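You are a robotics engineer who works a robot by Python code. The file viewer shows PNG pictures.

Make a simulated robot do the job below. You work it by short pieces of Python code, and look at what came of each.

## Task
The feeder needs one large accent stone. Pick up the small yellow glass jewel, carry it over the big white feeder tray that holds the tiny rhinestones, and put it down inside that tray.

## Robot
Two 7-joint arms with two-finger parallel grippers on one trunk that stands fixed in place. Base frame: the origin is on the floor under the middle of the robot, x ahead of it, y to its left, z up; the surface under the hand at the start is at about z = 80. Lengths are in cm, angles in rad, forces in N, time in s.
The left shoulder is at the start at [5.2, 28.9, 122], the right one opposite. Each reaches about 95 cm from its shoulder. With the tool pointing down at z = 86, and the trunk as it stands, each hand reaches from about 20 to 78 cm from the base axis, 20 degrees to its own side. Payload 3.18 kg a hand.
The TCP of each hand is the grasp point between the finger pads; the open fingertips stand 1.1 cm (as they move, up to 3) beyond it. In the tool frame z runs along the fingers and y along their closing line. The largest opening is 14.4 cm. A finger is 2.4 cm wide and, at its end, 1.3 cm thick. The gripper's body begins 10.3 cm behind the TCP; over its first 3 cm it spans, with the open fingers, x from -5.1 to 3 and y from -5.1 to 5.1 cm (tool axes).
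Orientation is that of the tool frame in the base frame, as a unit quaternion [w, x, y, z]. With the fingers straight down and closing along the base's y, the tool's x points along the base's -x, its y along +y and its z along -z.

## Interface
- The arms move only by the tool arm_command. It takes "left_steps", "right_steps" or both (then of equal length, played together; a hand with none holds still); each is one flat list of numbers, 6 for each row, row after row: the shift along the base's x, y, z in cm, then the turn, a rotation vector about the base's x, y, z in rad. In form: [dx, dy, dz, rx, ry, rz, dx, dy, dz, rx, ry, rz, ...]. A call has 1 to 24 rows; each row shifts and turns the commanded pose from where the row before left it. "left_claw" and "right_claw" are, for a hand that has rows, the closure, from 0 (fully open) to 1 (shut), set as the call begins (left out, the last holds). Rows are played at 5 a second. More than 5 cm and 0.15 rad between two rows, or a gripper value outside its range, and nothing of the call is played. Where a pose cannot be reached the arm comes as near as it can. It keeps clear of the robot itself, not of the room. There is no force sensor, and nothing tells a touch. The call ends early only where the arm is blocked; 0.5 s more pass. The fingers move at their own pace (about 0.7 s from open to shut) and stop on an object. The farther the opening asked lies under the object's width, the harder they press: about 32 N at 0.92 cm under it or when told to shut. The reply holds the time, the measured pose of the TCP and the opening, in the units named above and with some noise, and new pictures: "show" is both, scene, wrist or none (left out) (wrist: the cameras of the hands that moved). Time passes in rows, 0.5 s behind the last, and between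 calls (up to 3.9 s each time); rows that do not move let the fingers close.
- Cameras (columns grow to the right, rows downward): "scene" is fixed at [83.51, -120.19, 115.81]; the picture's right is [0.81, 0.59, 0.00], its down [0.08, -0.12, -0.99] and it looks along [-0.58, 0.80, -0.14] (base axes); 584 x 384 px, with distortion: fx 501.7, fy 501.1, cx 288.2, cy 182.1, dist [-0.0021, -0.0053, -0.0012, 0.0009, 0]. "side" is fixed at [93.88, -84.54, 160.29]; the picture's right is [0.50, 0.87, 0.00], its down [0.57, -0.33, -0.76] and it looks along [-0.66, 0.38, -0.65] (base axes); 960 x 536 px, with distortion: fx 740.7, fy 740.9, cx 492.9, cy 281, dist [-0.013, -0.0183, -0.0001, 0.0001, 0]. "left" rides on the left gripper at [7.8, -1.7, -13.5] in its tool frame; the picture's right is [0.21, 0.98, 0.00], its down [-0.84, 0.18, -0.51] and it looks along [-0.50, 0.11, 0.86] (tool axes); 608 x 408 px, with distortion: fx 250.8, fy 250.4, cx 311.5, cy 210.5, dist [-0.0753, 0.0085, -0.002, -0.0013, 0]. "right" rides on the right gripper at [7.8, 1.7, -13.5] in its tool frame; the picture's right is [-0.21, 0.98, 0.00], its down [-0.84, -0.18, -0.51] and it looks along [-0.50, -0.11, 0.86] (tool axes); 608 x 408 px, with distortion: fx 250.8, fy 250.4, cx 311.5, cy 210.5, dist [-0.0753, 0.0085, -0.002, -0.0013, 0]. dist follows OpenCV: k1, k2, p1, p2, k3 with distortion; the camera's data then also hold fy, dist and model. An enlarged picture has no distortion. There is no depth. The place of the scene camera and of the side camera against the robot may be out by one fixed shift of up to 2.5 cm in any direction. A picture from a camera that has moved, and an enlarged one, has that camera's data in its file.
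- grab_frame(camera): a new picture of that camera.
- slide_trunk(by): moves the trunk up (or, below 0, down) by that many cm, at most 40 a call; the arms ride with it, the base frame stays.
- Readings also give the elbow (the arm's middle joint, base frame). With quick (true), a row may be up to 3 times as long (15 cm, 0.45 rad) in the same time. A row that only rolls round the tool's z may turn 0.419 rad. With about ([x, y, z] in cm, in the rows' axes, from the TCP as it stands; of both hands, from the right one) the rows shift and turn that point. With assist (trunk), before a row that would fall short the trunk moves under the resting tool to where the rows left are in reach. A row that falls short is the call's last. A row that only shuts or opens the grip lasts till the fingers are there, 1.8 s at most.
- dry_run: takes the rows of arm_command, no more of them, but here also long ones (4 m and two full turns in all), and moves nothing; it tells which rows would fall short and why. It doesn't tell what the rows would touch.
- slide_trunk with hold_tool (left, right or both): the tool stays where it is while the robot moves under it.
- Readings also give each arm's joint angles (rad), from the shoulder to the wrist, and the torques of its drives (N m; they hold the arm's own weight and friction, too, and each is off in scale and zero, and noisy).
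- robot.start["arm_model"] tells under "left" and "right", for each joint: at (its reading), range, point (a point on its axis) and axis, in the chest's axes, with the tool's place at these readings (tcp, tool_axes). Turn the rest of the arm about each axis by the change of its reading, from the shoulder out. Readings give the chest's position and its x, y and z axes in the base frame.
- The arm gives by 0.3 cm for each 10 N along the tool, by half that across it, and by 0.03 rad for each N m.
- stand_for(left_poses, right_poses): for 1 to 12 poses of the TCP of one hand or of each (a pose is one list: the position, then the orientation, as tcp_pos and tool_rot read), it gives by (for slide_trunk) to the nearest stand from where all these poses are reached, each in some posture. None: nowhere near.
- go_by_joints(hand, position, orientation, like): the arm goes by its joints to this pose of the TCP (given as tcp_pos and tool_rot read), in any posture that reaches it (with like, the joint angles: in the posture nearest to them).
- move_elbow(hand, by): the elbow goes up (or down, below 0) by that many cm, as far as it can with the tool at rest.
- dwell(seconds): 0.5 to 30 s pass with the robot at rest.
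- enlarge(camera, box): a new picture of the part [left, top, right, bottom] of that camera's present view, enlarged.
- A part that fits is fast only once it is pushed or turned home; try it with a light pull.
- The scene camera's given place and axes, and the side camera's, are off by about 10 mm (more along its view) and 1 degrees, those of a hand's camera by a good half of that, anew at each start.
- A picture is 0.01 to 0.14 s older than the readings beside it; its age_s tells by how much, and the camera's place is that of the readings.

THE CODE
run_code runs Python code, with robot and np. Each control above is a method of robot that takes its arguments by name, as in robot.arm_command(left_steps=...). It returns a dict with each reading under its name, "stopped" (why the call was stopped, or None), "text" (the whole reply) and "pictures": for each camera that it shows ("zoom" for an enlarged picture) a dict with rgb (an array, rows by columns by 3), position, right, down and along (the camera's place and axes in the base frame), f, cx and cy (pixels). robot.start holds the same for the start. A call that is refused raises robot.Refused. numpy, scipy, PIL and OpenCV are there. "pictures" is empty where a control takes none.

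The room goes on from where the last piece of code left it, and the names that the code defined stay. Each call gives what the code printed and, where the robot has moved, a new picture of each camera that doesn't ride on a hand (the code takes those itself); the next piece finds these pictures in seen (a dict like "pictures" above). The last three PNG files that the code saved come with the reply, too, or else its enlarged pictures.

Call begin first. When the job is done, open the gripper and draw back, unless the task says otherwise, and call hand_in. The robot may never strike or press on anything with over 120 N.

Request:
begin()

```text
The code runs in /workdir/runs/start0.
time: 0.0
left_tcp_pos: [41.7, -3.21, 121.79]
left_tool_rot: [0.0, 0.0, 1.0, 0.0]
left_grip_width: 14.38
left_joint angles: [2.147, 0.108, -1.532, 1.545, -1.705, 2.063, -2.36]
left_joint torques: [21.58, 3.59, 8.95, -5.57, -0.1, -0.07, 0.01]
left_elbow: [35.89, 29.73, 141.53]
right_tcp_pos: [38.79, -56.57, 114.14]
right_tool_rot: [-0.001, 0.001, 1.0, 0.0]
right_grip_width: 14.35
right_joint angles: [1.63, -0.154, 1.122, 1.864, 0.283, 2.641, 0.281]
right_joint torques: [18.01, 0.75, -10.65, -1.76, 0.0, -0.01, 0.28]
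right_elbow: [41.53, -26.38, 125.29]
trunk travel left (down, up): [-30.0, 6.9]
chest position: [3.26, -0.06, 122.03]
chest axes: [[0.9999, 0.0002, -0.0119], [-0.0002, 1.0, 0.0], [0.0119, 0.0, 0.9999]]
at 0 s; pictures: scene, side
```

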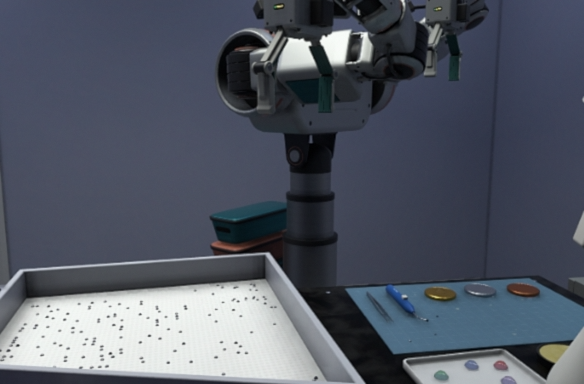

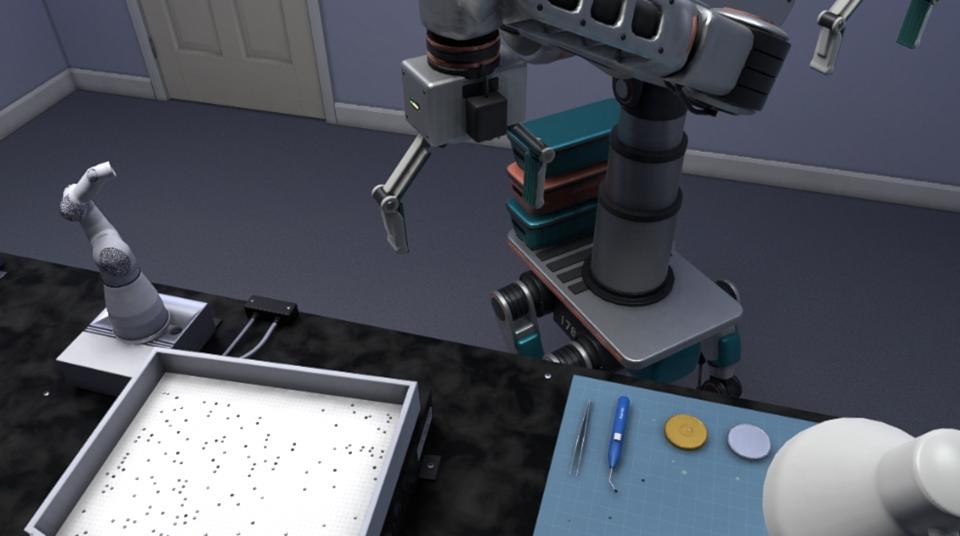

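```python
from PIL import Image
import json
print({k:v for k,v in robot.start.items() if k not in('pictures','text')})
def save(p,n): Image.fromarray(p['rgb']).save(n)
L=robot.grab_frame(camera='left'); R=robot.grab_frame(camera='right')
save(L['pictures']['left'],'l.png'); save(R['pictures']['right'],'r.png')
z=robot.enlarge(camera='scene',box=[384,260,584,384]); save(z['pictures']['zoom'],'z.png')
print({k:v for k,v in L['pictures']['left'].items() if k!='rgb'})
print({k:v for k,v in R['pictures']['right'].items() if k!='rgb'})
```

```text
{'stopped': None, 'time': 0.0, 'left_tcp_pos': [41.7, -3.21, 121.79], 'left_tool_rot': [0.0, 0.0, 1.0, 0.0], 'left_grip_width': 14.38, 'left_joint angles': [2.147, 0.108, -1.532, 1.545, -1.705, 2.063, -2.36], 'left_joint torques': [21.58, 3.59, 8.95, -5.57, -0.1, -0.07, 0.01], 'left_elbow': [35.89, 29.73, 141.53], 'right_tcp_pos': [38.79, -56.57, 114.14], 'right_tool_rot': [-0.001, 0.001, 1.0, 0.0], 'right_grip_width': 14.35, 'right_joint angles': [1.63, -0.154, 1.122, 1.864, 0.283, 2.641, 0.281], 'right_joint torques': [18.01, 0.75, -10.65, -1.76, 0.0, -0.01, 0.28], 'right_elbow': [41.53, -26.38, 125.29], 'trunk travel left (down, up)': [-30.0, 6.9], 'chest position': [3.26, -0.06, 122.03], 'chest axes': [[0.9999, 0.0002, -0.0119], [-0.0002, 1.0, 0.0], [0.0119, 0.0, 0.9999]], 'arm_model': {'left': {'at': [2.14745, 0.10838, -1.5324, 1.54514, -1.70501, 2.06211, -2.35916], 'range': [[-1.15192, 2.96706], [-0.40143, 2.56563], [-2.56563, 2.56563], [0.03491, 2.51327], [-2.86234, 2.86234], [-2.86234, 2.86234], [-3.00197, 3.00197]], 'point': [[2.0, 21.56, 0.0], [2.0, 28.86, 0.0], [11.1, 30.04, 5.92], [32.56, 29.69, 20.01], [36.13, 19.46, 22.83], [38.21, -3.17, 25.23], [38.28, -3.17, 19.73]], 'axis': [[0.0, -1.0, 0.0], [-0.5451, 0.0, 0.8383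], [-0.8334, -0.1082, -0.5419], [0.5482, -0.0382, -0.8355], [-0.091, 0.9903, -0.105], [0.6044, 0.6144, 0.5072], [-0.0119, 0.0003, 0.9999]], 'slides': [False, False, False, False, False, False, False], 'tcp': [38.51, -3.18, 0.13], 'tool_axes': [[-0.9999, -0.0002, -0.0119], [-0.0002, 1.0, -0.0003], [0.0119, -0.0003, -0.9999]]}, 'right': {'at': [1.62979, -0.15324, 1.12172, 1.86471, 0.28205, 2.64051, 0.28082], 'range': [[-1.15192, 2.96706], [-0.40143, 2.56563], [-2.56563, 2.56563], [0.03491, 2.51327], [-2.86234, 2.86234], [-2.86234, 2.86234], [-3.00197, 3.00197]], 'point': [[2.0, -21.57, 0.0], [2.0, -28.86, 0.0], [12.78, -27.19, 0.64], [38.26, -26.09, 3.5], [39.39, -36.07, 8.44], [35.31, -56.55, 17.71], [35.36, -56.55, 12.21]], 'axis': [[0.0, -1.0, 0.0], [0.0589, 0.0, -0.9983], [0.9866, 0.1526, 0.0582], [0.1192, -0.4291, -0.8954], [-0.1788, -0.8963, 0.4057], [0.2451, -0.8321, -0.4975], [0.0106, -0.0002, -0.9999]], 'slides': [False, False, False, False, False, False, False], 'tcp': [35.57, -56.56, -7.39], 'tool_axes': [[-0.9999, 0.0002, -0.0106], [0.0002, 1.0, -0.0002], [0.0106, -0.0002, -0.9999]]}}}
{'position': array([ 33.91,  -4.97, 135.23]), 'right': array([-0.2103,  0.9777, -0.    ]), 'down': array([0.8433, 0.1813, 0.506 ]), 'along': array([ 0.4947,  0.1064, -0.8626]), 'f': 250.8, 'cx': 311.5, 'cy': 210.5, 'fy': 250.4, 'dist': array([-0.0753,  0.0085, -0.002 , -0.0013,  0.    ]), 'model': 'radial', 'age_s': 0.051}
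{'position': array([ 30.84, -54.97, 127.65]), 'right': array([0.2072, 0.9783, 0.    ]), 'down': array([ 0.8437, -0.1788,  0.5061]), 'along': array([ 0.4952, -0.1049, -0.8625]), 'f': 250.8, 'cx': 311.5, 'cy': 210.5, 'fy': 250.4, 'dist': array([-0.0753,  0.0085, -0.002 , -0.0013,  0.    ]), 'model': 'radial', 'age_s': 0.042}
at 0 s; pictures: l.png, r.png, z.png
```

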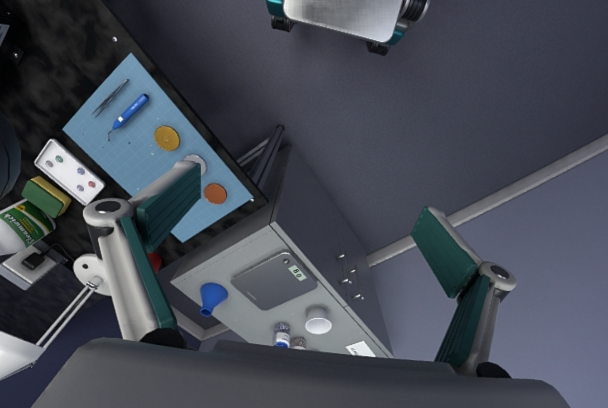

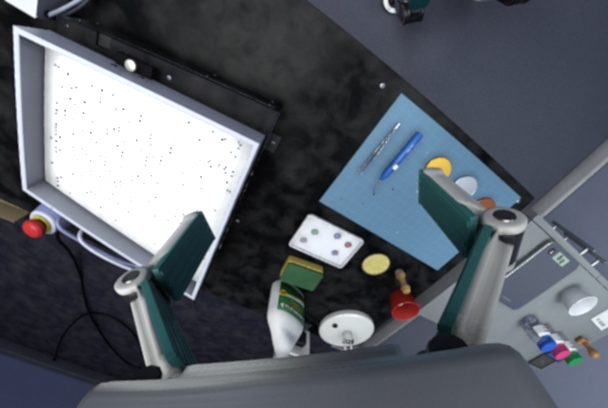

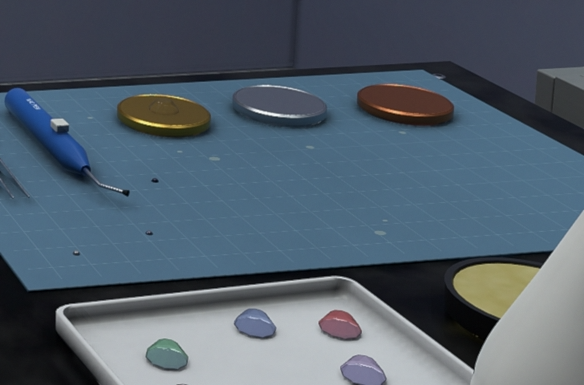

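```python
z1=robot.enlarge(camera='scene',box=[410,272,480,318]); save(z1['pictures']['zoom'],'z1.png')
z2=robot.enlarge(camera='side',box=[640,400,780,478]); save(z2['pictures']['zoom'],'z2.png')
z3=robot.enlarge(camera='right',box=[275,200,425,300]); save(z3['pictures']['zoom'],'z3.png')
for z in (z1,z2,z3): print({k:v for k,v in z['pictures']['zoom'].items() if k!='rgb'}, z['pictures']['zoom']['rgb'].shape)
```

```text
{'position': array([  83.51, -120.19,  115.81]), 'right': array([0.8074, 0.59  , 0.    ]), 'down': array([ 0.0842, -0.1153, -0.9898]), 'along': array([-0.584 ,  0.7991, -0.1428]), 'f': 4178.5, 'cx': -1014.2, 'cy': -750.3, 'age_s': 0.028} (385, 584, 3)
{'position': array([ 93.88, -84.54, 160.29]), 'right': array([0.4982, 0.8671, 0.    ]), 'down': array([ 0.5674, -0.326 , -0.7562]), 'along': array([-0.6557,  0.3767, -0.6544]), 'f': 5045.7, 'cx': -1003.0, 'cy': -810.3, 'age_s': 0.031} (538, 960, 3)
{'position': array([ 30.84, -54.97, 127.65]), 'right': array([0.2072, 0.9783, 0.    ]), 'down': array([ 0.8437, -0.1788,  0.5061]), 'along': array([ 0.4952, -0.1049, -0.8625]), 'f': 991.5, 'cx': 145.7, 'cy': 42.9, 'age_s': 0.042} (410, 608, 3)
at 0 s; pictures: z1.png, z2.png, z3.png
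```

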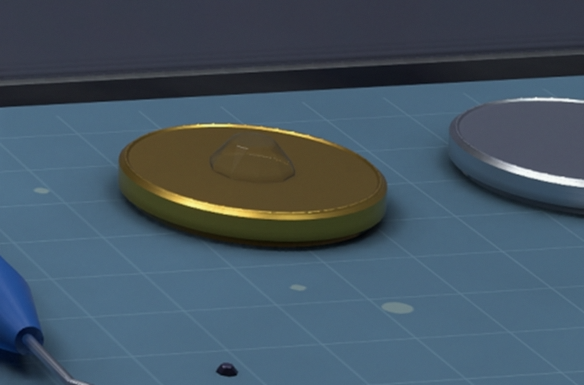

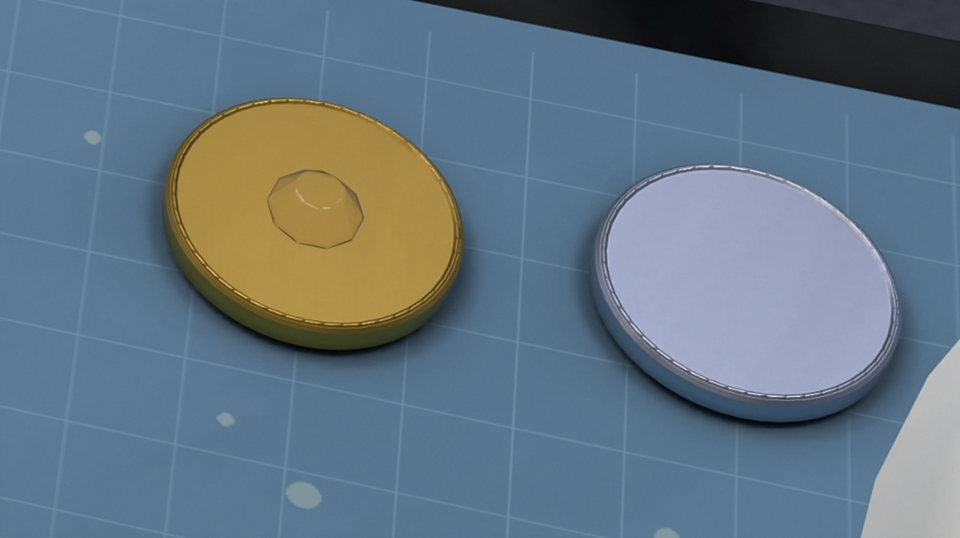

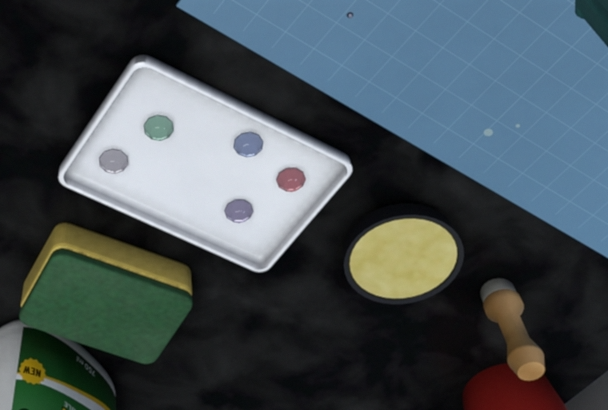

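```python
import cv2
def ray(p,u,v):
    f=p['f']; fy=p.get('fy',f)
    if 'dist' in p and p['dist'] is not None:
        K=np.array([[f,0,p['cx']],[0,fy,p['cy']],[0,0,1.]])
        x,y=cv2.undistortPointsIter(np.array([[[u,v]]],float),K,np.array(p['dist'],float),None,None,(3,100,1e-9))[0,0]
    else: x,y=(u-p['cx'])/f,(v-p['cy'])/fy
    d=x*np.array(p['right'])+y*np.array(p['down'])+np.array(p['along'])
    return np.array(p['position'],float),d/np.linalg.norm(d)
def tri(rs):
    A=np.zeros((3,3));b=np.zeros(3)
    for o,d in rs:
        M=np.eye(3)-np.outer(d,d);A+=M;b+=M@o
    x=np.linalg.solve(A,b)
    return x,[round(float(np.linalg.norm(np.cross(x-o,d))),2) for o,d in rs]
def onz(p,u,v,z):
    o,d=ray(p,u,v); return o+d*(z-o[2])/d[2]
def proj(p,X):
    q=np.array(X,float)-p['position']; c=np.array([q@p['right'],q@p['down'],q@p['along']])
    f=p['f']; fy=p.get('fy',f)
    K=np.array([[f,0,p['cx']],[0,fy,p['cy']],[0,0,1.]])
    return cv2.projectPoints(c[None],np.zeros(3),np.zeros(3),K,np.array(p.get('dist',np.zeros(5)),float))[0].ravel()
Z1=z1['pictures']['zoom'];Z2=z2['pictures']['zoom'];PL=L['pictures']['left'];PR=R['pictures']['right']
S=robot.start['pictures']['scene'];D=robot.start['pictures']['side']
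print(tri([ray(Z1,253,168),ray(Z2,315,210)]))
print(tri([ray(Z1,253,168),ray(Z2,315,210),ray(PL,167,138)]))
print(tri([ray(Z2,315,210),ray(PL,167,138)]))
# mat corner
print('mat',tri([ray(S,346,289),ray(D,573,376),ray(PL,131,53),ray(PR,402,93)]))
print('mat L R',tri([ray(PL,131,53),ray(PR,402,93)]),tri([ray(PL,63,130),ray(PR,320,201)]))
print('tray corners',tri([ray(S,269,254),ray(D,417,382),ray(PR,265,136)]))
print(tri([ray(S,22,270),ray(D,155,349),ray(PR,14,27)]))
print(tri([ray(D,27,528),ray(PR,22,190)]))
for uv in [(265,136),(14,27),(22,190),(193,298)]: print(onz(PR,*uv,90))
```

```text
(array([ 54.28119623, -32.94346849,  82.77253036]), [0.14, 0.14])
(array([ 53.74106341, -32.44321247,  82.25297446]), [0.39, 0.38, 0.54])
(array([ 53.64620961, -32.52989102,  81.81657219]), [0.37, 0.37])
mat (array([ 38.08156219, -39.71408559,  81.36951403]), [0.58, 0.31, 0.36, 0.86])
mat L R (array([ 38.05291654, -40.15554696,  80.00163765]), [0.05, 0.05]) (array([ 56.58277729, -58.52527757,  79.81306728]), [0.21, 0.21])
tray corners (array([ 37.97658513, -62.86450586,  93.81708056]), [0.47, 0.56, 0.34])
(array([ 17.7119836 , -89.11784608,  94.24179872]), [0.72, 0.21, 0.57])
(array([  36.70552006, -105.38188041,   93.5872512 ]), [0.11, 0.11])
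[ 38.40648619 -63.65570966  90.        ]
[ 16.43304849 -92.60356777  90.        ]
[  37.38100318 -110.50600535   90.        ]
[ 69.47264899 -90.57812961  90.        ]
at 0 s; pictures: none, as the robot has not moved
```

```python
z4=robot.enlarge(camera='right',box=[0,0,304,320]); save(z4['pictures']['zoom'],'z1.png')
z5=robot.enlarge(camera='left',box=[0,200,304,408]); save(z5['pictures']['zoom'],'z2.png')
print('lamp base',tri([ray(PL,93,272),ray(PR,346,328)]))
print('lamp head',tri([ray(PL,5,352),ray(D,850,490)]))
print(proj(PR,[57.1,-79.5,93]))
```

```text
lamp base (array([ 99.17875338, -58.90805987,  82.53361714]), [0.4, 0.4])
lamp head (array([ 81.60015434, -47.19307668, 115.62808392]), [1.23, 1.23])
[210.58567126 259.25800609]
at 0 s; pictures: z1.png, z2.png
```

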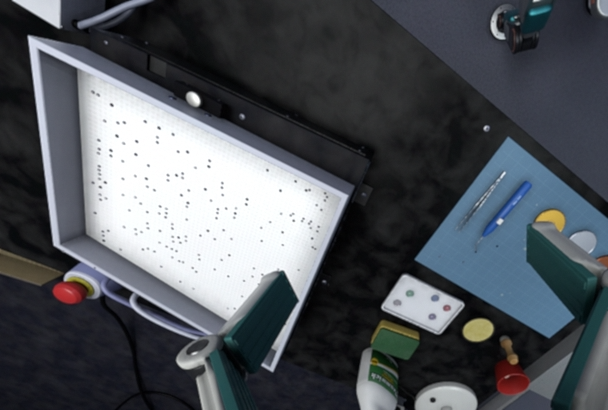

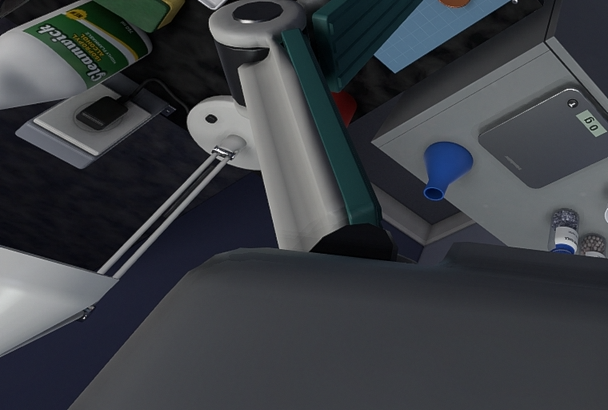

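```python
from scipy.spatial.transform import Rotation as Rot
def Rq(q): return Rot.from_quat([q[1],q[2],q[3],q[0]])
def qR(r): x,y,z,w=r.as_quat(); return [w,x,y,z]
R0=Rq([0,0,1,0])
def yawR(deg): return Rot.from_euler('z',deg,degrees=True)*R0
st=R
def rows_to(pos,rot=None,step=3.5,rstep=0.11,frm=None):
    p=np.array(st['right_tcp_pos']) if frm is None else frm[0]
    r=Rq(st['right_tool_rot']) if frm is None else frm[1]
    d=np.array(pos,float)-p
    rv=(rot*r.inv()).as_rotvec() if rot is not None else np.zeros(3)
    n=int(max(1,np.ceil(np.linalg.norm(d)/step),np.ceil(np.linalg.norm(rv)/rstep)))
    return [float(v) for v in list(d/n)+list(rv/n)]*n
def show(s): print(s['time'],s['stopped'],s['right_tcp_pos'],s['right_tool_rot'],'w',s['right_grip_width'],'q',s['right_joint angles'],'elb',s['right_elbow'],'tq',s['right_joint torques'])
st=robot.grab_frame(camera='right'); show(st)
J=np.array([53.7,-32.6,81.0])
r1=rows_to([53.7,-32.6,100],yawR(-60))
print(robot.dry_run(right_steps=r1+[0,0,-16,0,0,0]+[0,0,24,0,0,0]+[-14,-52,0,0,0,0]+[0,0,-16,0,0,0])['text'])
print(robot.stand_for(right_poses=[[53.7,-32.6,84]+qR(yawR(-60)),[40,-84,90]+qR(yawR(-60))])['text'])
```

```text
Traceback (most recent call last):
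  File "code5", line 15, in <module>
    st=robot.grab_frame(camera='right'); show(st)
                                         ~~~~^^^^
  File "code5", line 14, in show
    def show(s): print(s['time'],s['stopped'],s['right_tcp_pos'],s['right_tool_rot'],'w',s['right_grip_width'],'q',s['right_joint angles'],'elb',s['right_elbow'],'tq',s['right_joint torques'])
                       ~^^^^^^^^
KeyError: 'time'
at 0 s; pictures: none, as the robot has not moved
```

```python
print(st.keys())
st=robot.start; show(st)
J=np.array([53.7,-32.6,81.0])
r1=rows_to([53.7,-32.6,100],yawR(-60))
print(robot.dry_run(right_steps=r1+[0,0,-16,0,0,0]+[0,0,24,0,0,0]+[-14,-52,0,0,0,0]+[0,0,-16,0,0,0])['text'])
print(robot.stand_for(right_poses=[[53.7,-32.6,84]+qR(yawR(-60)),[40,-84,90]+qR(yawR(-60))])['text'])
```

```text
dict_keys(['stopped', 'text', 'taken', 'pictures'])
0.0 None [38.79, -56.57, 114.14] [-0.001, 0.001, 1.0, 0.0] w 14.35 q [1.63, -0.154, 1.122, 1.864, 0.283, 2.641, 0.281] elb [41.53, -26.38, 125.29] tq [18.01, 0.75, -10.65, -1.76, 0.0, -0.01, 0.28]
right hand would fall short: row 2, 3, 4, 5, 6, 7, 8, 9, 10, 11, 12, 13 (row 2: the arm would meet the robot's body; short by 2.1 cm and 0.07 rad; another posture of the arm reaches the last pose; with assist the robot looks for a place from which the rows are in reach)
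by: -20.0
at 0 s; pictures: scene, side
```

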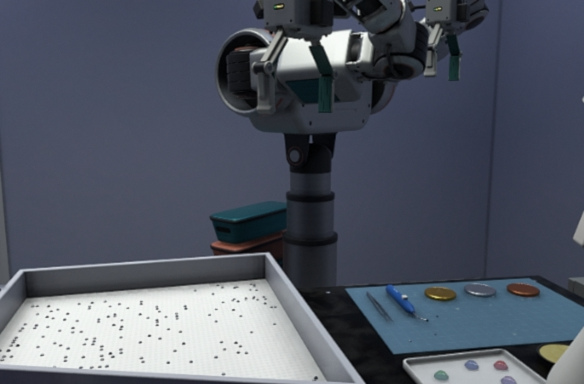

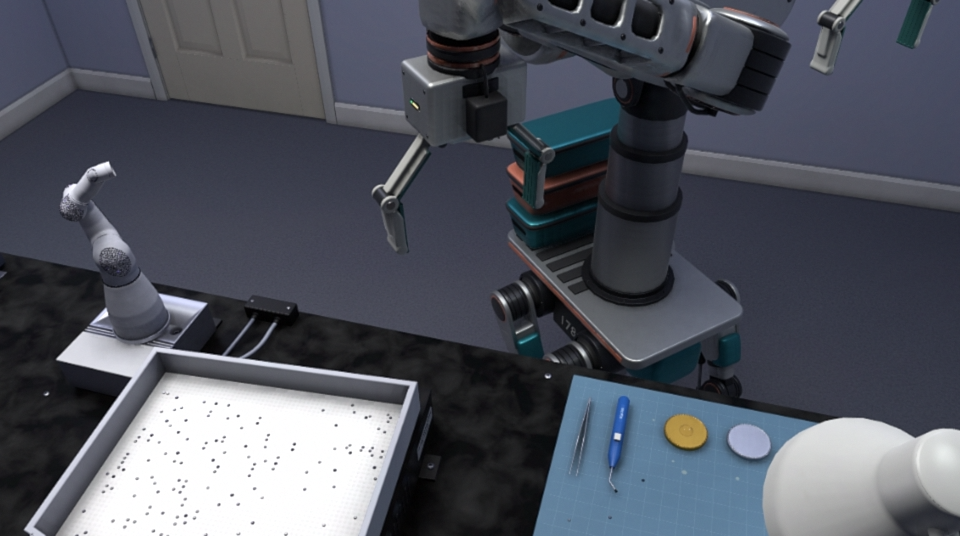

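```python
for y in (0,-30,-60,30,60,120):
    print(y, robot.dry_run(right_steps=rows_to([53.7,-32.6,100],yawR(y))+[0,0,-16,0,0,0])['text'])
    print('   jewel',robot.stand_for(right_poses=[[53.7,-32.6,84]+qR(yawR(y))])['text'],' tray',robot.stand_for(right_poses=[[40,-84,92]+qR(yawR(y))])['text'],' tray2',robot.stand_for(right_poses=[[39,-76,92]+qR(yawR(y))])['text'])
print(robot.dry_run(right_steps=[0,0,-14,0,0,0])['text'])
print(robot.dry_run(right_steps=[15,0,0,0,0,0,0,24,0,0,0,0,0,0,-14,0,0,0])['text'])
```

```text
0 right hand would fall short: row 2, 3, 4, 5, 6, 7, 8, 9, 10, 11 (row 2: the arm would meet the robot's body; short by 2.9 cm and 0.0 rad; another posture of the arm reaches the last pose; with assist the robot looks for a place from which the rows are in reach)
   jewel by: 0.0  tray by: -20.0  tray2 by: -10.0
-30 right hand would fall short: row 2, 3, 4, 5, 6, 7, 8, 9, 10, 11 (row 2: the arm would meet the robot's body; short by 2.1 cm and 0.035 rad; another posture of the arm reaches the last pose; with assist the robot looks for a place from which the rows are in reach)
   jewel by: 0.0  tray by: -20.0  tray2 by: -10.0
-60 right hand would fall short: row 2, 3, 4, 5, 6, 7, 8, 9, 10, 11 (row 2: the arm would meet the robot's body; short by 2.1 cm and 0.07 rad; another posture of the arm reaches the last pose; with assist the robot looks for a place from which the rows are in reach)
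   jewel by: 0.0  tray by: -20.0  tray2 by: -10.0
30 right hand would fall short: row 2, 3, 4, 5, 6, 7, 8, 9, 10, 11 (row 2: the arm would meet the robot's body; short by 3.2 cm and 0.052 rad; another posture of the arm reaches the last pose; with assist the robot looks for a place from which the rows are in reach)
   jewel by: 0.0  tray by: -20.0  tray2 by: -10.0
60 right hand would fall short: row 2, 3, 4, 5, 6, 7, 8, 9, 10, 11 (row 2: the arm would meet the robot's body; short by 3.0 cm and 0.105 rad; another posture of the arm reaches the last pose; with assist the robot looks for a place from which the rows are in reach)
   jewel by: 0.0  tray by: -20.0  tray2 by: -10.0
120 right hand would fall short: row 4, 5, 6, 7, 8, 9, 10, 11, 12, 13, 14, 15, 16, 17, 18, 19, 20, 21 (row 4: the arm would meet the robot's body; short by 1.7 cm and 0.105 rad; another posture of the arm reaches the last pose; with assist the robot looks for a place from which the rows are in reach)
   jewel by: 0.0  tray by: -20.0  tray2 by: -10.0
right hand would fall short: row 1 (row 1: the arm would meet the robot's body; short by 2.5 cm and 0.0 rad; another posture of the arm reaches the last pose; with assist the robot looks for a place from which the rows are in reach)
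right hand would fall short: row 2, 3 (row 2: the arm would meet the robot's body; short by 18.1 cm and 0.0 rad; another posture of the arm reaches the last pose; with assist the robot looks for a place from which the rows are in reach)
at 0 s; pictures: scene, side
```

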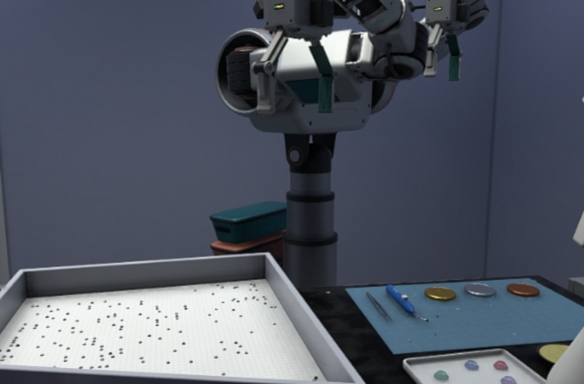

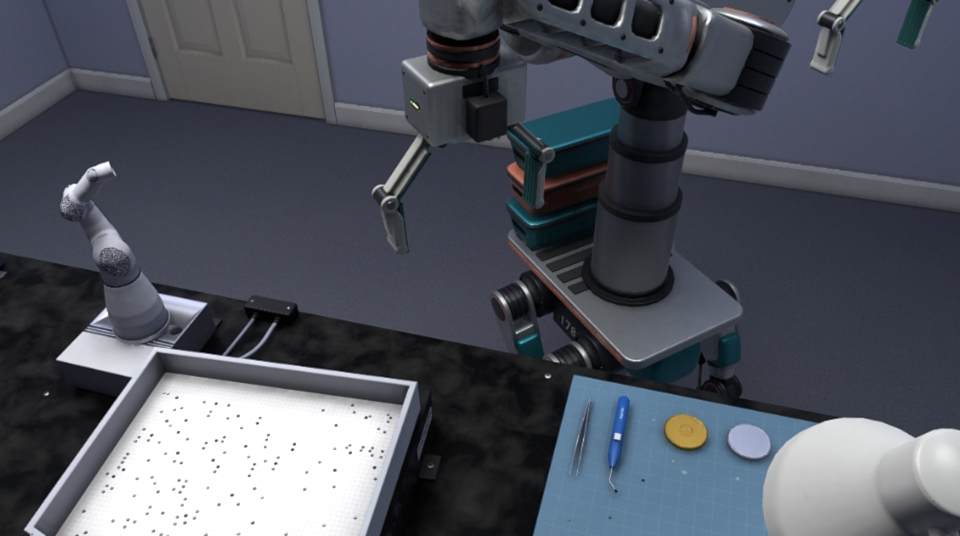

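```python
from scipy.optimize import least_squares
AM=robot.start['arm_model']['right']
at=np.array(AM['at']);PT=np.array(AM['point']);AX=np.array(AM['axis']);AX/=np.linalg.norm(AX,axis=1)[:,None];RG=np.array(AM['range'])
CP=np.array(robot.start['chest position']);CA=np.array(robot.start['chest axes']).T
def fk(q,dz=0):
    Rm=np.eye(3);t=np.zeros(3);pts=[]
    for i in range(7):
        pts.append(Rm@PT[i]+t)
        Ri=Rot.from_rotvec(AX[i]*(q[i]-at[i])).as_matrix()
        t=t+Rm@(PT[i]-Ri@PT[i]);Rm=Rm@Ri
    p=Rm@np.array(AM['tcp'])+t;T=Rm@np.array(AM['tool_axes']).T
    c=CP+[0,0,dz]
    return CA@p+c,CA@T,np.array(pts)@CA.T+c
def ik(pos,rot,q0,dz=0,w=0.02):
    def f(q):
        p,T,_=fk(q,dz)
        return np.r_[p-pos,30*Rot.from_matrix(T@rot.as_matrix().T).as_rotvec(),w*(q-q0)]
    r=least_squares(f,np.clip(q0,RG[:,0]+.06,RG[:,1]-.06),bounds=(RG[:,0]+.05,RG[:,1]-.05),max_nfev=80)
    return r.x,np.linalg.norm(r.fun[:6])
print(fk(at))
rng=np.random.default_rng(0)
np.set_printoptions(precision=2,suppress=True,linewidth=160)
for nm,pos,dz in (('jewel',[53.7,-32.6,84],-10),('tray',[39,-79,92],-15)):
    print(nm);out=[]
    for k in range(24):
        q,e=ik(np.array(pos),yawR(-60),rng.uniform(RG[:,0],RG[:,1]),dz)
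        if e<0.1: out.append(np.r_[q,fk(q,dz)[2][3]])
    for o in sorted(out,key=lambda o:o[2]): print(o)
```

```text
(array([ 38.749814, -56.612886, 114.217456]), array([[-9.99926190e-01, -2.40000000e-06, -1.29983000e-03],
       [ 2.00000000e-08,  1.00000004e+00, -1.97880000e-04],
       [ 1.29987000e-03, -2.02360000e-04, -9.99926150e-01]]), array([[  5.264114, -21.6296  , 122.0062  ],
       [  5.265572, -28.9196  , 122.0062  ],
       [ 16.051776, -27.247444, 122.517854],
       [ 41.563042, -26.142348, 125.074356],
       [ 42.753711, -36.122122, 130.000415],
       [ 38.788528, -56.602938, 139.31804 ],
       [ 38.773073, -56.602928, 133.817995]]))
jewel
[  2.18   0.68  -2.52   1.79  -1.49   1.17  -1.65  30.96 -50.52 126.43]
[  2.14   0.72  -2.45   1.79   2.26  -1.22   2.17  30.82 -51.45 125.19]
[  1.46   0.93  -1.49   1.79  -2.26   1.91  -1.85  29.51 -56.12 109.34]
[  0.96   0.77  -0.79   1.79   2.21  -2.55   2.85  29.08 -52.64  97.69]
[  0.9    0.72  -0.69   1.79   2.29  -2.71   2.95  29.06 -51.41  95.81]
[ -0.91   2.52   0.53   1.79  -1.39   1.08  -1.66  31.18 -48.95 128.19]
[ -0.91   2.52   0.54   1.79   2.34  -1.08   2.07  31.19 -48.94 128.17]
[ -0.99   2.42   0.68   1.79  -1.55   1.21  -1.64  30.83 -51.34 125.36]
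tray
[  2.59   1.52  -2.33   1.21   2.35  -2.28   1.54   9.26 -65.17 109.25]
[  1.64   1.53  -1.32   1.21   2.34  -2.36   1.58   9.6  -65.18 108.03]
[  1.41   1.53  -1.08   1.21   2.34  -2.37   1.59   9.69 -65.18 107.75]
[ -0.58   2.52  -0.83   1.21  -2.68  -1.31   0.38  22.64 -52.12 129.25]
[ -0.58   2.52  -0.83   1.21  -0.27   1.31   2.79  22.62 -52.12 129.26]
[ -0.52   2.47  -0.77   1.21  -2.81  -1.31   0.46  20.97 -53.23 129.3 ]
[ -0.52   2.47  -0.77   1.21  -2.81  -1.31   0.46  20.97 -53.23 129.3 ]
[ -0.52   2.47  -0.77   1.21  -2.81  -1.31   0.46  20.97 -53.23 129.3 ]
[ -0.51   2.46  -0.76   1.21  -0.43   1.31   2.88  20.61 -53.47 129.29]
[ -0.45   2.42  -0.7    1.21  -0.55   1.32   2.95  19.06 -54.55 129.08]
[ -0.18   2.11  -0.36   1.21   2.76  -1.55   0.98  11.55 -60.65 123.99]
[ -0.16   2.09  -0.34   1.21   2.73  -1.58   1.01  11.17 -61.02 123.42]
[  1.39   0.5    1.06   1.21   0.73   2.81   1.38  35.73 -48.63 102.76]
[  1.42   0.48   1.09   1.21   0.76   2.72   1.45  36.06 -48.26 103.49]
[ -1.1    1.61   1.4    1.21   2.34  -2.33   1.57   9.47 -65.18 108.46]
[  1.9    0.38   1.6    1.21   0.65   1.87   2.01  36.31 -45.36 117.05]
at 0 s; pictures: none, as the robot has not moved
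```

```python
print('floor corners',tri([ray(S,27,298),ray(D,165,373),ray(PR,49,49)]),tri([ray(S,266,279),ray(D,402,405),ray(PR,254,145)]))
def path(q,ways,n=6):
    for (p0,y0,d0),(p1,y1,d1) in zip(ways[:-1],ways[1:]):
        for s in np.linspace(0,1,n+1)[1:]:
            p=np.array(p0)*(1-s)+np.array(p1)*s;dz=d0*(1-s)+d1*s
            q,e=ik(p,yawR(y0*(1-s)+y1*s),q,dz)
        print('  ',p,y1,dz,'q',q,'e %.2f'%e,'elb',fk(q,dz)[2][3])
    return q
for q0 in ([1.9,0.9,-2.0,1.79,-1.9,1.5,-1.7],[1.9,0.9,-2.0,1.79,2.1,-1.5,2.3]):
    q,e=ik(np.array([44,-46,114.]),yawR(-60),np.array(q0),0)
    print('start',q,e,fk(q)[2][3])
    for s in np.linspace(0,1,9):
        p,T,P=fk(at*(1-s)+q*s);print('     ',p,T[:,2],P[3],P[5])
    path(q,[([44,-46,114],-60,0),([53.7,-32.6,100],-60,-10),([53.7,-32.6,84],-60,-10),([53.7,-32.6,104],-60,-20),([41,-80,104],-60,-20),([41,-80,91],-60,-20)])
```

```text
floor corners (array([ 19.61, -89.29,  91.07]), [0.87, 0.28, 0.9]) (array([ 39.13, -65.35,  91.34]), [0.23, 0.21, 0.08])
start [ 2.45  1.25 -2.11  1.91 -2.01  2.2  -2.25] 2.7794703230819007e-05 [ 15.58 -62.6  131.69]
      [ 38.75 -56.61 114.22] [-0. -0. -1.] [ 41.56 -26.14 125.07] [ 38.79 -56.6  139.32]
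      [ 24.98 -59.92 129.54] [-0.19 -0.26 -0.95] [ 40.85 -31.77 129.76] [ 29.84 -53.32 153.27]
      [ 11.58 -52.91 140.49] [-0.43 -0.29 -0.85] [ 38.9  -37.   133.75] [ 22.41 -45.57 161.91]
      [  4.76 -39.34 145.31] [-0.58 -0.12 -0.81] [ 36.07 -41.9  136.75] [ 19.34 -36.46 165.54]
      [  7.57 -25.94 144.67] [-0.55  0.14 -0.82] [ 32.62 -46.61 138.55] [ 21.44 -29.37 165.31]
      [ 18.22 -19.05 140.33] [-0.37  0.31 -0.88] [ 28.72 -51.17 139.02] [ 27.46 -26.82 162.34]
      [ 31.32 -21.66 133.61] [-0.14  0.32 -0.94] [ 24.49 -55.52 138.07] [ 34.87 -29.69 157.13]
      [ 41.04 -32.21 124.85] [ 0.    0.19 -0.98] [ 20.04 -59.43 135.62] [ 41.   -36.93 149.5 ]
      [ 44. -46. 114.] [ 0.  0. -1.] [ 15.58 -62.6  131.69] [ 44.   -45.99 139.1 ]
   [ 53.7 -32.6 100. ] -60 -10.0 q [ 2.12  0.86 -1.95  1.73 -1.84  1.9  -1.91] e 0.00 elb [ 28.15 -54.62 124.28]
   [ 53.7 -32.6  84. ] -60 -10.0 q [ 1.82  0.89 -1.98  1.79 -1.94  1.59 -1.7 ] e 0.00 elb [ 30.02 -55.35 116.84]
   [ 53.7 -32.6 104. ] -60 -20.0 q [ 2.36  0.74 -1.99  1.5  -1.8   2.19 -2.18] e 0.00 elb [ 26.71 -51.3  121.34]
   [ 41. -80. 104.] -60 -20.0 q [ 2.83  1.27 -2.52  1.18 -2.3   2.24 -2.95] e 9.92 elb [ 11.71 -63.13 113.1 ]
   [ 41. -80.  91.] -60 -20.0 q [ 2.67  1.4  -2.52  1.22 -2.26  2.09 -2.95] e 5.76 elb [ 11.12 -64.51 107.79]
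start [ 2.44  1.25 -2.09  1.91  2.68 -2.21  2.45] 2.8255424454055026e-05 [ 15.65 -62.63 131.52]
      [ 38.75 -56.61 114.22] [-0. -0. -1.] [ 41.56 -26.14 125.07] [ 38.79 -56.6  139.32]
      [ 25.81 -68.35 133.42] [-0.16 -0.6  -0.79] [ 40.87 -31.79 129.68] [ 29.9  -53.4  153.16]
      [  9.84 -67.02 157.78] [-0.51 -0.85 -0.16] [ 38.94 -37.03 133.62] [ 22.54 -45.74 161.79]
      [  0.72 -47.15 178.43] [-0.75 -0.42  0.52] [ 36.13 -41.96 136.56] [ 19.5  -36.72 165.45]
      [  8.85 -19.78 184.51] [-0.51  0.39  0.77] [ 32.71 -46.67 138.33] [ 21.57 -29.67 165.26]
      [ 30.9   -4.76 173.28] [0.13 0.89 0.44] [ 28.83 -51.23 138.79] [ 27.53 -27.09 162.32]
      [ 50.06 -10.68 151.44] [ 0.6   0.76 -0.23] [ 24.6  -55.57 137.83] [ 34.9  -29.86 157.11]
      [ 53.55 -28.7  129.39] [ 0.5   0.33 -0.8 ] [ 20.15 -59.48 135.41] [ 41.01 -37.   149.48]
      [ 44. -46. 114.] [ 0.  0. -1.] [ 15.65 -62.63 131.52] [ 44.01 -45.99 139.1 ]
   [ 53.7 -32.6 100. ] -60 -10.0 q [ 2.16  0.85 -2.    1.73  2.53 -1.86  2.43] e 0.00 elb [ 27.95 -54.37 125.14]
   [ 53.7 -32.6  84. ] -60 -10.0 q [ 1.86  0.88 -2.02  1.79  2.15 -1.55  2.36] e 0.00 elb [ 30.09 -55.14 117.58]
   [ 53.7 -32.6 104. ] -60 -20.0 q [ 2.31  0.77 -1.91  1.54  2.81 -2.19  2.54] e 1.34 elb [ 26.9  -52.26 119.94]
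   [ 41. -80. 104.] -60 -20.0 q [ 2.62  1.11 -2.44  0.69  2.76 -2.53  1.48] e 0.00 elb [ 16.55 -60.56 116.36]
   [ 41. -80.  91.] -60 -20.0 q [ 2.59  1.37 -2.42  1.04  2.44 -2.24  1.44] e 0.00 elb [ 12.17 -64.18 108.61]
at 0 s; pictures: none, as the robot has not moved
```

```python
try:
    st=robot.go_by_joints(hand='right',position=[44,-46,116],orientation=qR(yawR(-60)),like=[2.45,1.25,-2.11,1.91,-2.01,2.2,-2.25]); show(st); print(st['text'])
except robot.Refused as e: print('refused',e)
```

```text
refused it found no way there; nothing moved
at 0 s; pictures: scene, side
```

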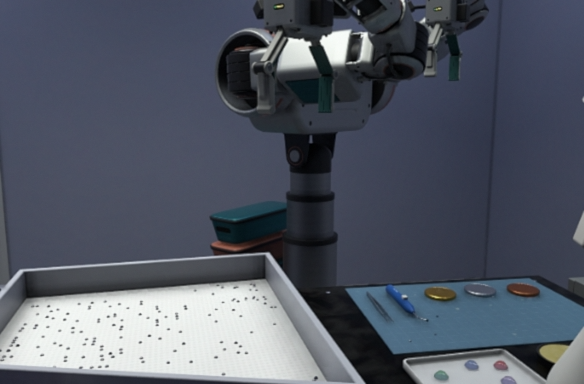

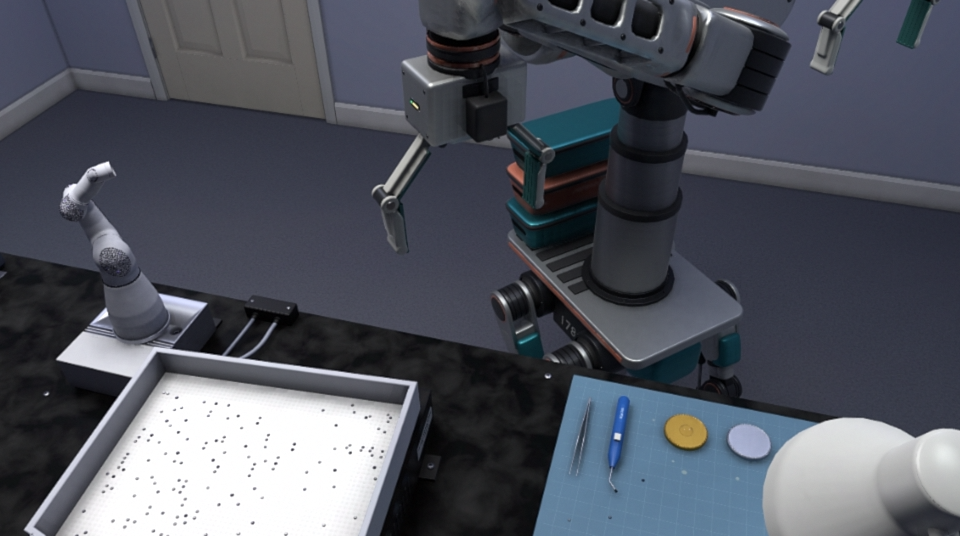

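```python
qe,e=ik(np.array([44,-46,114.]),yawR(-60),np.array([2.2,1.2,-1.8,1.9,-2.0,2.2,-2.2]),0);print(qe,e)
N=8
def unpack(x): return np.vstack([at,x.reshape(N-1,7),qe])
def cost(x):
    Q=unpack(x);r=[3*np.diff(Q,axis=0).ravel(),6*np.diff(Q,2,axis=0).ravel()]
    for q in Q[1:-1]:
        p,T,P=fk(q)
        r.append(0.08*(p-[42,-60,120]));r.append([0.5*max(0,116-p[2]),0.5*max(0,112-P[3][2]),0.8*(T[2,2]+1),2*max(0,q[5]-2.5)])
    return np.concatenate(r)
x0=np.array([at*(1-s)+qe*s for s in np.linspace(0,1,N+1)[1:-1]]).ravel()
sol=least_squares(cost,x0,bounds=(np.tile(RG[:,0]+.1,N-1),np.tile(RG[:,1]-.1,N-1)),max_nfev=40)
Q=unpack(sol.x)
for q in Q:
    p,T,P=fk(q);print(q,'tcp',p,'z',T[:,2],'elb',P[3],'wr',P[5])
```

```text
[ 2.26  1.28 -1.88  1.91 -2.12  2.31 -2.3 ] 5.824711866493315e-06
[ 1.63 -0.15  1.12  1.86  0.28  2.64  0.28] tcp [ 38.75 -56.61 114.22] z [-0. -0. -1.] elb [ 41.56 -26.14 125.07] wr [ 38.79 -56.6  139.32]
[ 1.39  0.07  0.73  1.56 -0.03  2.68 -0.04] tcp [ 32.98 -63.51 122.62] z [-0.6  -0.29 -0.75] elb [ 41.18 -33.58 117.2 ] wr [ 47.94 -56.12 141.38]
[ 1.19  0.36  0.33  1.31 -0.38  2.7  -0.36] tcp [ 31.44 -61.99 134.92] z [-0.97 -0.22 -0.07] elb [ 37.57 -42.6  111.82] wr [ 55.84 -56.35 136.63]
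[ 1.09  0.71 -0.07  1.15 -0.75  2.66 -0.69] tcp [ 36.8  -52.43 141.75] z [-0.82  0.37  0.43] elb [ 31.28 -52.4  111.68] wr [ 57.47 -61.59 130.86]
[ 1.13  1.05 -0.47  1.09 -1.12  2.59 -1.01] tcp [ 44.16 -46.34 135.57] z [-0.36  0.91  0.22] elb [ 23.95 -59.75 116.09] wr [ 53.23 -69.08 130.02]
[ 1.32  1.29 -0.84  1.16 -1.45  2.51 -1.33] tcp [ 46.02 -49.1  125.83] z [-0.06  0.95 -0.29] elb [ 17.56 -63.3  120.87] wr [ 47.42 -73.06 133.18]
[ 1.61  1.4  -1.19  1.33 -1.71  2.44 -1.66] tcp [ 44.9  -51.76 119.33] z [ 0.    0.74 -0.67] elb [ 14.16 -64.33 123.42] wr [ 44.8  -70.35 136.19]
[ 1.94  1.38 -1.53  1.59 -1.93  2.37 -1.98] tcp [ 44.62 -49.73 115.89] z [-0.03  0.42 -0.91] elb [ 14.5  -64.08 125.59] wr [ 45.37 -60.26 138.66]
[ 2.26  1.28 -1.88  1.91 -2.12  2.31 -2.3 ] tcp [ 44. -46. 114.] z [ 0.  0. -1.] elb [ 16.34 -62.87 129.7 ] wr [ 44.   -45.99 139.1 ]
at 0 s; pictures: none, as the robot has not moved
```

```python
def goq(q):
    global st
    p,T,_=fk(q)
    st=robot.go_by_joints(hand='right',position=[float(v) for v in p],orientation=[float(v) for v in qR(Rot.from_matrix(T))],like=[float(v) for v in q]); show(st)
for i in (2,4):
    try: goq(Q[i])
    except robot.Refused as e: print(i,'refused',e); break
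```

```text
2 refused it found no way there; nothing moved
at 0 s; pictures: scene, side
```

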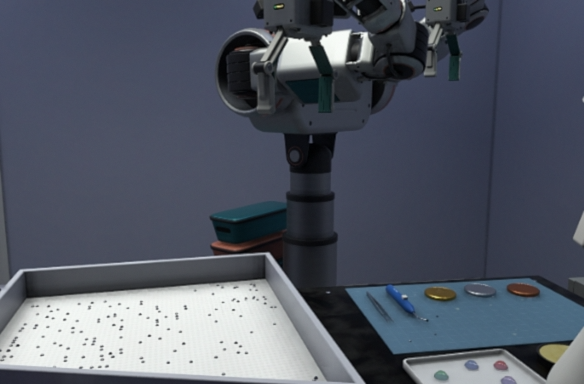

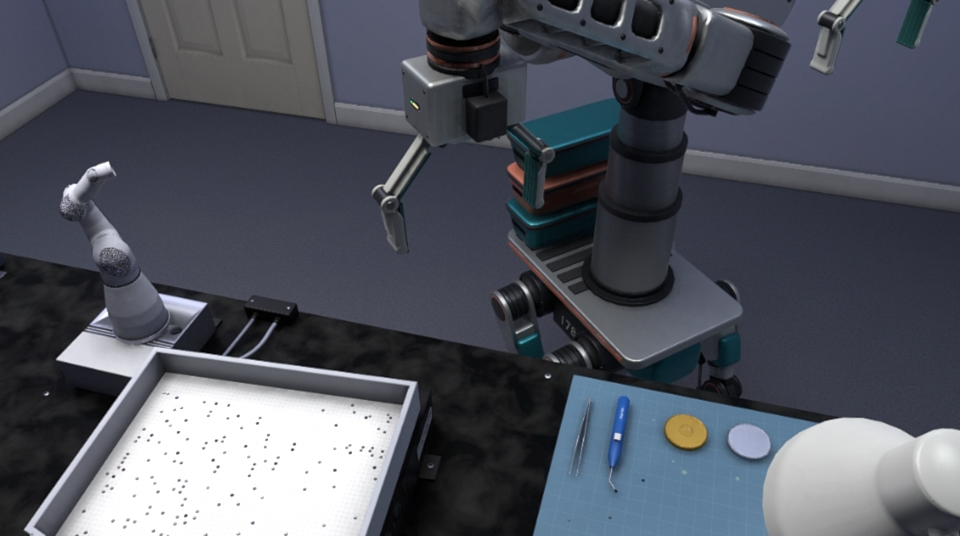

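```python
LAMP=np.array([81.6,-47,115.6])
def cost(x):
    Q=unpack(x);r=[3*np.diff(Q,axis=0).ravel(),4*np.diff(Q,2,axis=0).ravel()]
    for i,q in enumerate(Q[1:-1]):
        p,T,P=fk(q)
        lim=[2.2,1.7,1.3,1.2,1.3,1.7,2.1][i]
        r.append(0.04*(p-[42,-72,125]));r.append([0.5*max(0,118-p[2]),0.5*max(0,112-P[3][2]),8*max(0,q[5]-lim),0.5*max(0,38-np.linalg.norm(p-LAMP))])
    return np.concatenate(r)
sol=least_squares(cost,x0,bounds=(np.tile(RG[:,0]+.1,N-1),np.tile(RG[:,1]-.1,N-1)),max_nfev=40)
Q=unpack(sol.x)
for q in Q:
    p,T,P=fk(q);print(q,'tcp',p,'z',T[:,2],'elb',P[3],'wr',P[5])
```

```text
[ 1.63 -0.15  1.12  1.86  0.28  2.64  0.28] tcp [ 38.75 -56.61 114.22] z [-0. -0. -1.] elb [ 41.56 -26.14 125.07] wr [ 38.79 -56.6  139.32]
[ 1.4   0.18  0.76  1.57 -0.02  2.16 -0.04] tcp [ 21.72 -66.64 131.29] z [-0.88 -0.22 -0.43] elb [ 40.47 -37.71 117.76] wr [ 43.72 -60.99 141.97]
[ 1.23  0.56  0.38  1.34 -0.34  1.71 -0.36] tcp [ 27.73 -59.23 155.55] z [-0.79  0.23  0.57] elb [ 34.64 -49.19 114.18] wr [ 47.46 -64.95 141.12]
[ 1.18  0.95 -0.01  1.22 -0.68  1.37 -0.69] tcp [ 48.75 -52.23 158.37] z [0.11 0.71 0.69] elb [ 25.94 -58.54 116.54] wr [ 46.03 -70.17 141.02]
[ 1.27  1.3  -0.41  1.2  -1.02  1.25 -1.01] tcp [ 58.4  -58.7  147.98] z [0.73 0.65 0.21] elb [ 16.55 -63.66 121.32] wr [ 40.06 -75.   142.7 ]
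[ 1.46  1.55 -0.78  1.28 -1.33  1.35 -1.33] tcp [ 55.52 -67.22 137.06] z [ 0.88  0.41 -0.24] elb [  8.6  -65.25 123.84] wr [ 33.44 -77.48 143.13]
[ 1.73  1.66 -1.13  1.42 -1.62  1.65 -1.65] tcp [ 49.62 -67.66 126.12] z [ 0.73  0.33 -0.6 ] elb [  4.71 -65.43 123.27] wr [ 31.31 -76.05 141.1 ]
[ 2.01  1.6  -1.49  1.63 -1.88  1.99 -1.98] tcp [ 46.47 -58.99 117.89] z [ 0.39  0.33 -0.86] elb [  7.12 -65.39 123.12] wr [ 36.61 -67.37 139.4 ]
[ 2.26  1.28 -1.88  1.91 -2.12  2.31 -2.3 ] tcp [ 44. -46. 114.] z [ 0.  0. -1.] elb [ 16.34 -62.87 129.7 ] wr [ 44.   -45.99 139.1 ]
at 0 s; pictures: none, as the robot has not moved
```

```python
for i in (1,2,3,4):
    try: goq(Q[i])
    except robot.Refused as e: print(i,'refused',e); break
```

```text
2.0 None [21.61, -66.45, 131.33] [-0.533, -0.113, 0.836, -0.063] w 14.35 q [1.756, -0.049, 1.197, 1.566, -0.251, 1.824, 0.527] elb [41.07, -30.25, 129.36] tq [18.27, -0.32, -11.67, -1.55, -1.05, -0.87, 0.32]
4.6 None [27.69, -59.2, 155.5] [0.864, -0.025, -0.46, -0.201] w 14.38 q [1.658, 0.096, 1.122, 1.347, -1.337, 1.963, 0.168] elb [40.74, -35.26, 126.74] tq [19.6, 1.12, -10.54, -0.45, -0.95, -0.91, 0.37]
12.1 None [48.69, -52.15, 158.42] [0.73, -0.345, -0.191, -0.558] w 14.36 q [-0.295, 2.128, 0.108, 1.22, 0.663, 2.032, -1.791] elb [13.9, -59.75, 140.16] tq [11.68, 21.81, 6.09, -4.86, 0.98, 0.37, 0.25]
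13.9 None [58.42, -58.72, 147.97] [-0.341, 0.604, 0.169, 0.7] w 14.36 q [-0.08, 2.133, -0.154, 1.204, 0.48, 1.333, -1.883] elb [10.13, -60.0, 141.33] tq [10.6, 24.3, 6.2, -5.84, 1.14, 0.44, 0.32]
at 14 s; pictures: scene, side
```

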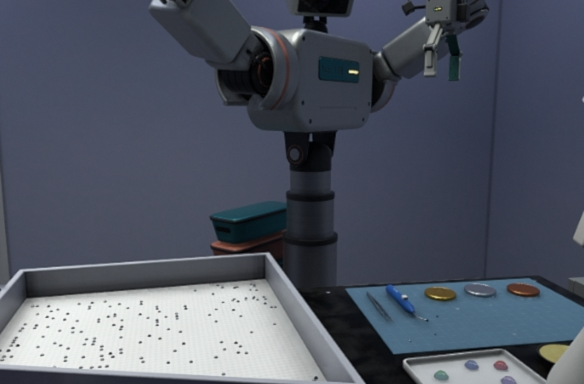

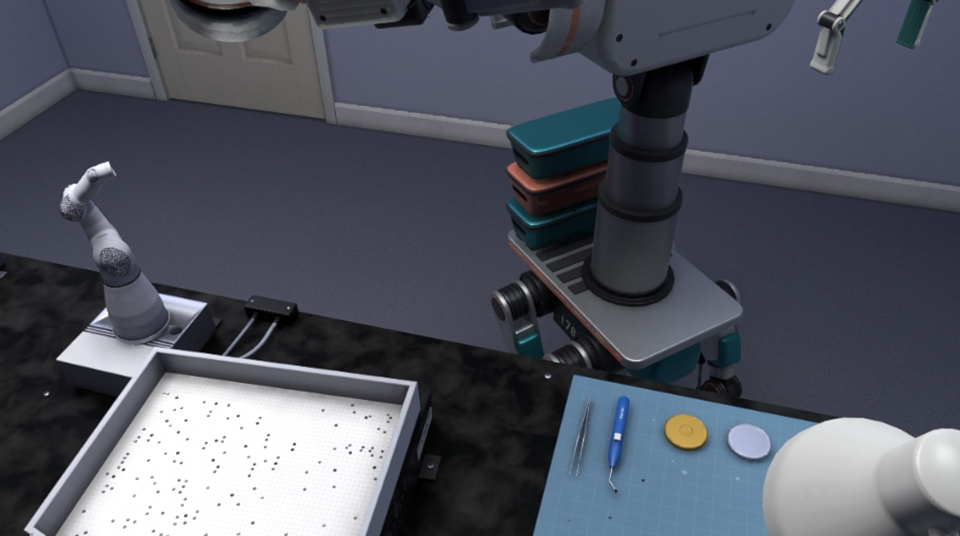

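```python
def long_rows(ways):
    p=np.array(st['right_tcp_pos']);r=Rq(st['right_tool_rot']);out=[]
    for pos,rot in ways:
        out+=[float(v) for v in np.r_[np.array(pos)-p,(rot*r.inv()).as_rotvec()]];p=np.array(pos,float);r=rot
    return out
for y in (-60,-90,-30):
    print(y,robot.dry_run(right_steps=long_rows([([48,-48,118],yawR(y)),([53.7,-32.6,100],yawR(y)),([53.7,-32.6,84],yawR(y)),([53.7,-32.6,104],yawR(y))]))['text'])
q=np.array(st['right_joint angles'])
q,e=ik(np.array([48,-48,118.]),yawR(-60),q);print(q,e)
path(q,[([48,-48,118],-60,0),([53.7,-32.6,100],-60,0),([53.7,-32.6,84],-60,0),([53.7,-32.6,84],-60,-10),([53.7,-32.6,104],-60,-20),([41,-80,104],-120,-20),([41,-80,91],-120,-20)])
```

```text
-60 every row is in reach
-90 every row is in reach
-30 every row is in reach
[-0.22  2.52  0.06  1.68 -1.1   1.53 -2.42] 3.2117741365264566e-05
   [ 53.7 -32.6 100. ] -60 0.0 q [-0.79  2.52  0.53  1.79 -1.33  1.2  -1.75] e 0.00 elb [ 29.   -48.95 141.25]
   [ 53.7 -32.6  84. ] -60 0.0 q [-1.1   2.52  0.52  1.77 -1.49  0.89 -1.52] e 1.22 elb [ 33.76 -48.98 132.98]
   [ 53.7 -32.6  84. ] -60 -10.0 q [-0.93  2.49  0.57  1.79 -1.43  1.11 -1.65] e 0.00 elb [ 31.1  -49.57 127.53]
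   [ 53.7 -32.6 104. ] -60 -20.0 q [-0.57  2.52  0.79  1.5  -1.45  1.93 -2.16] e 0.00 elb [ 24.02 -48.44 126.54]
   [ 41. -80. 104.] -120 -20.0 q [-0.4   2.17  0.15  0.69 -1.77  2.25 -2.49] e 0.00 elb [ 16.51 -58.63 120.05]
   [ 41. -80.  91.] -120 -20.0 q [-0.29  1.92  0.17  1.04 -1.86  1.98 -2.14] e 0.00 elb [ 12.01 -62.96 113.45]
at 14 s; pictures: scene, side
```

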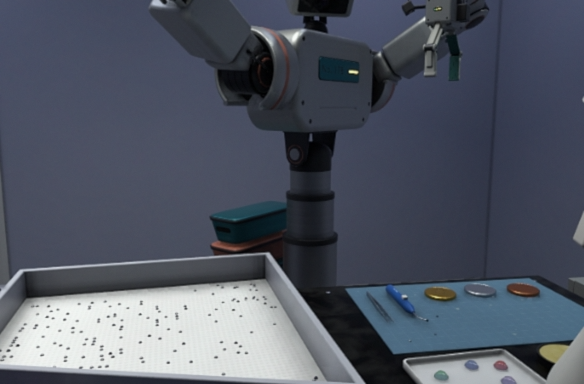

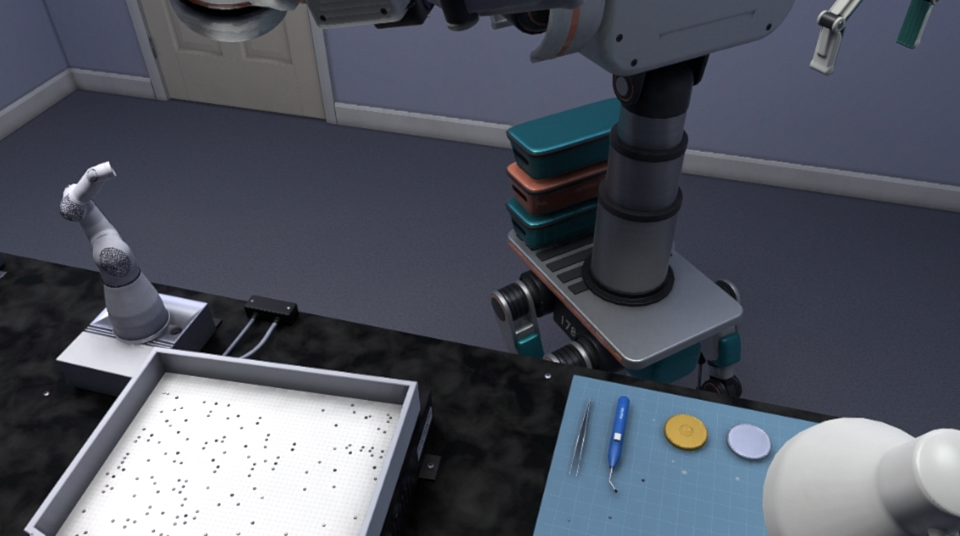

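```python
def move(pos,rot=None,claw=None,step=3.0,rstep=0.11,pad=0):
    global st
    r=rows_to(pos,rot,step,rstep)+[0.]*6*pad
    for i in range(0,len(r),144):
        kw={} if claw is None else {'right_claw':claw}
        st=robot.arm_command(right_steps=r[i:i+144],**kw)
        if st['stopped']: break
    show(st)
move([48,-48,124],yawR(-60))
if not st['stopped']:
    st=robot.slide_trunk(by=-15); show(st); print(st['left_tcp_pos'],st['chest position'])
P=robot.grab_frame(camera='right')['pictures']['right']; save(P,'r.png')
```

```text
18.8 None [47.78, -47.98, 124.1] [0.003, 0.499, 0.867, 0.001] w 14.4 q [-0.234, 2.365, 0.326, 1.581, -1.41, 1.878, -2.456] elb [14.53, -53.97, 147.67] tq [12.8, 14.36, 5.63, -6.04, 0.0, -0.01, 0.26]
21.4 None [47.96, -48.01, 108.96] [0.001, 0.499, 0.866, -0.001] w 14.37 q [0.295, 2.375, 0.148, 1.761, -1.346, 1.843, -2.44] elb [14.72, -53.75, 133.55] tq [9.18, 16.07, 5.36, -7.32, 0.09, 0.13, 0.28]
[41.82, -3.21, 106.73] [9.39, -0.08, 107.51]
at 21 s; pictures: scene, side, r.png
```

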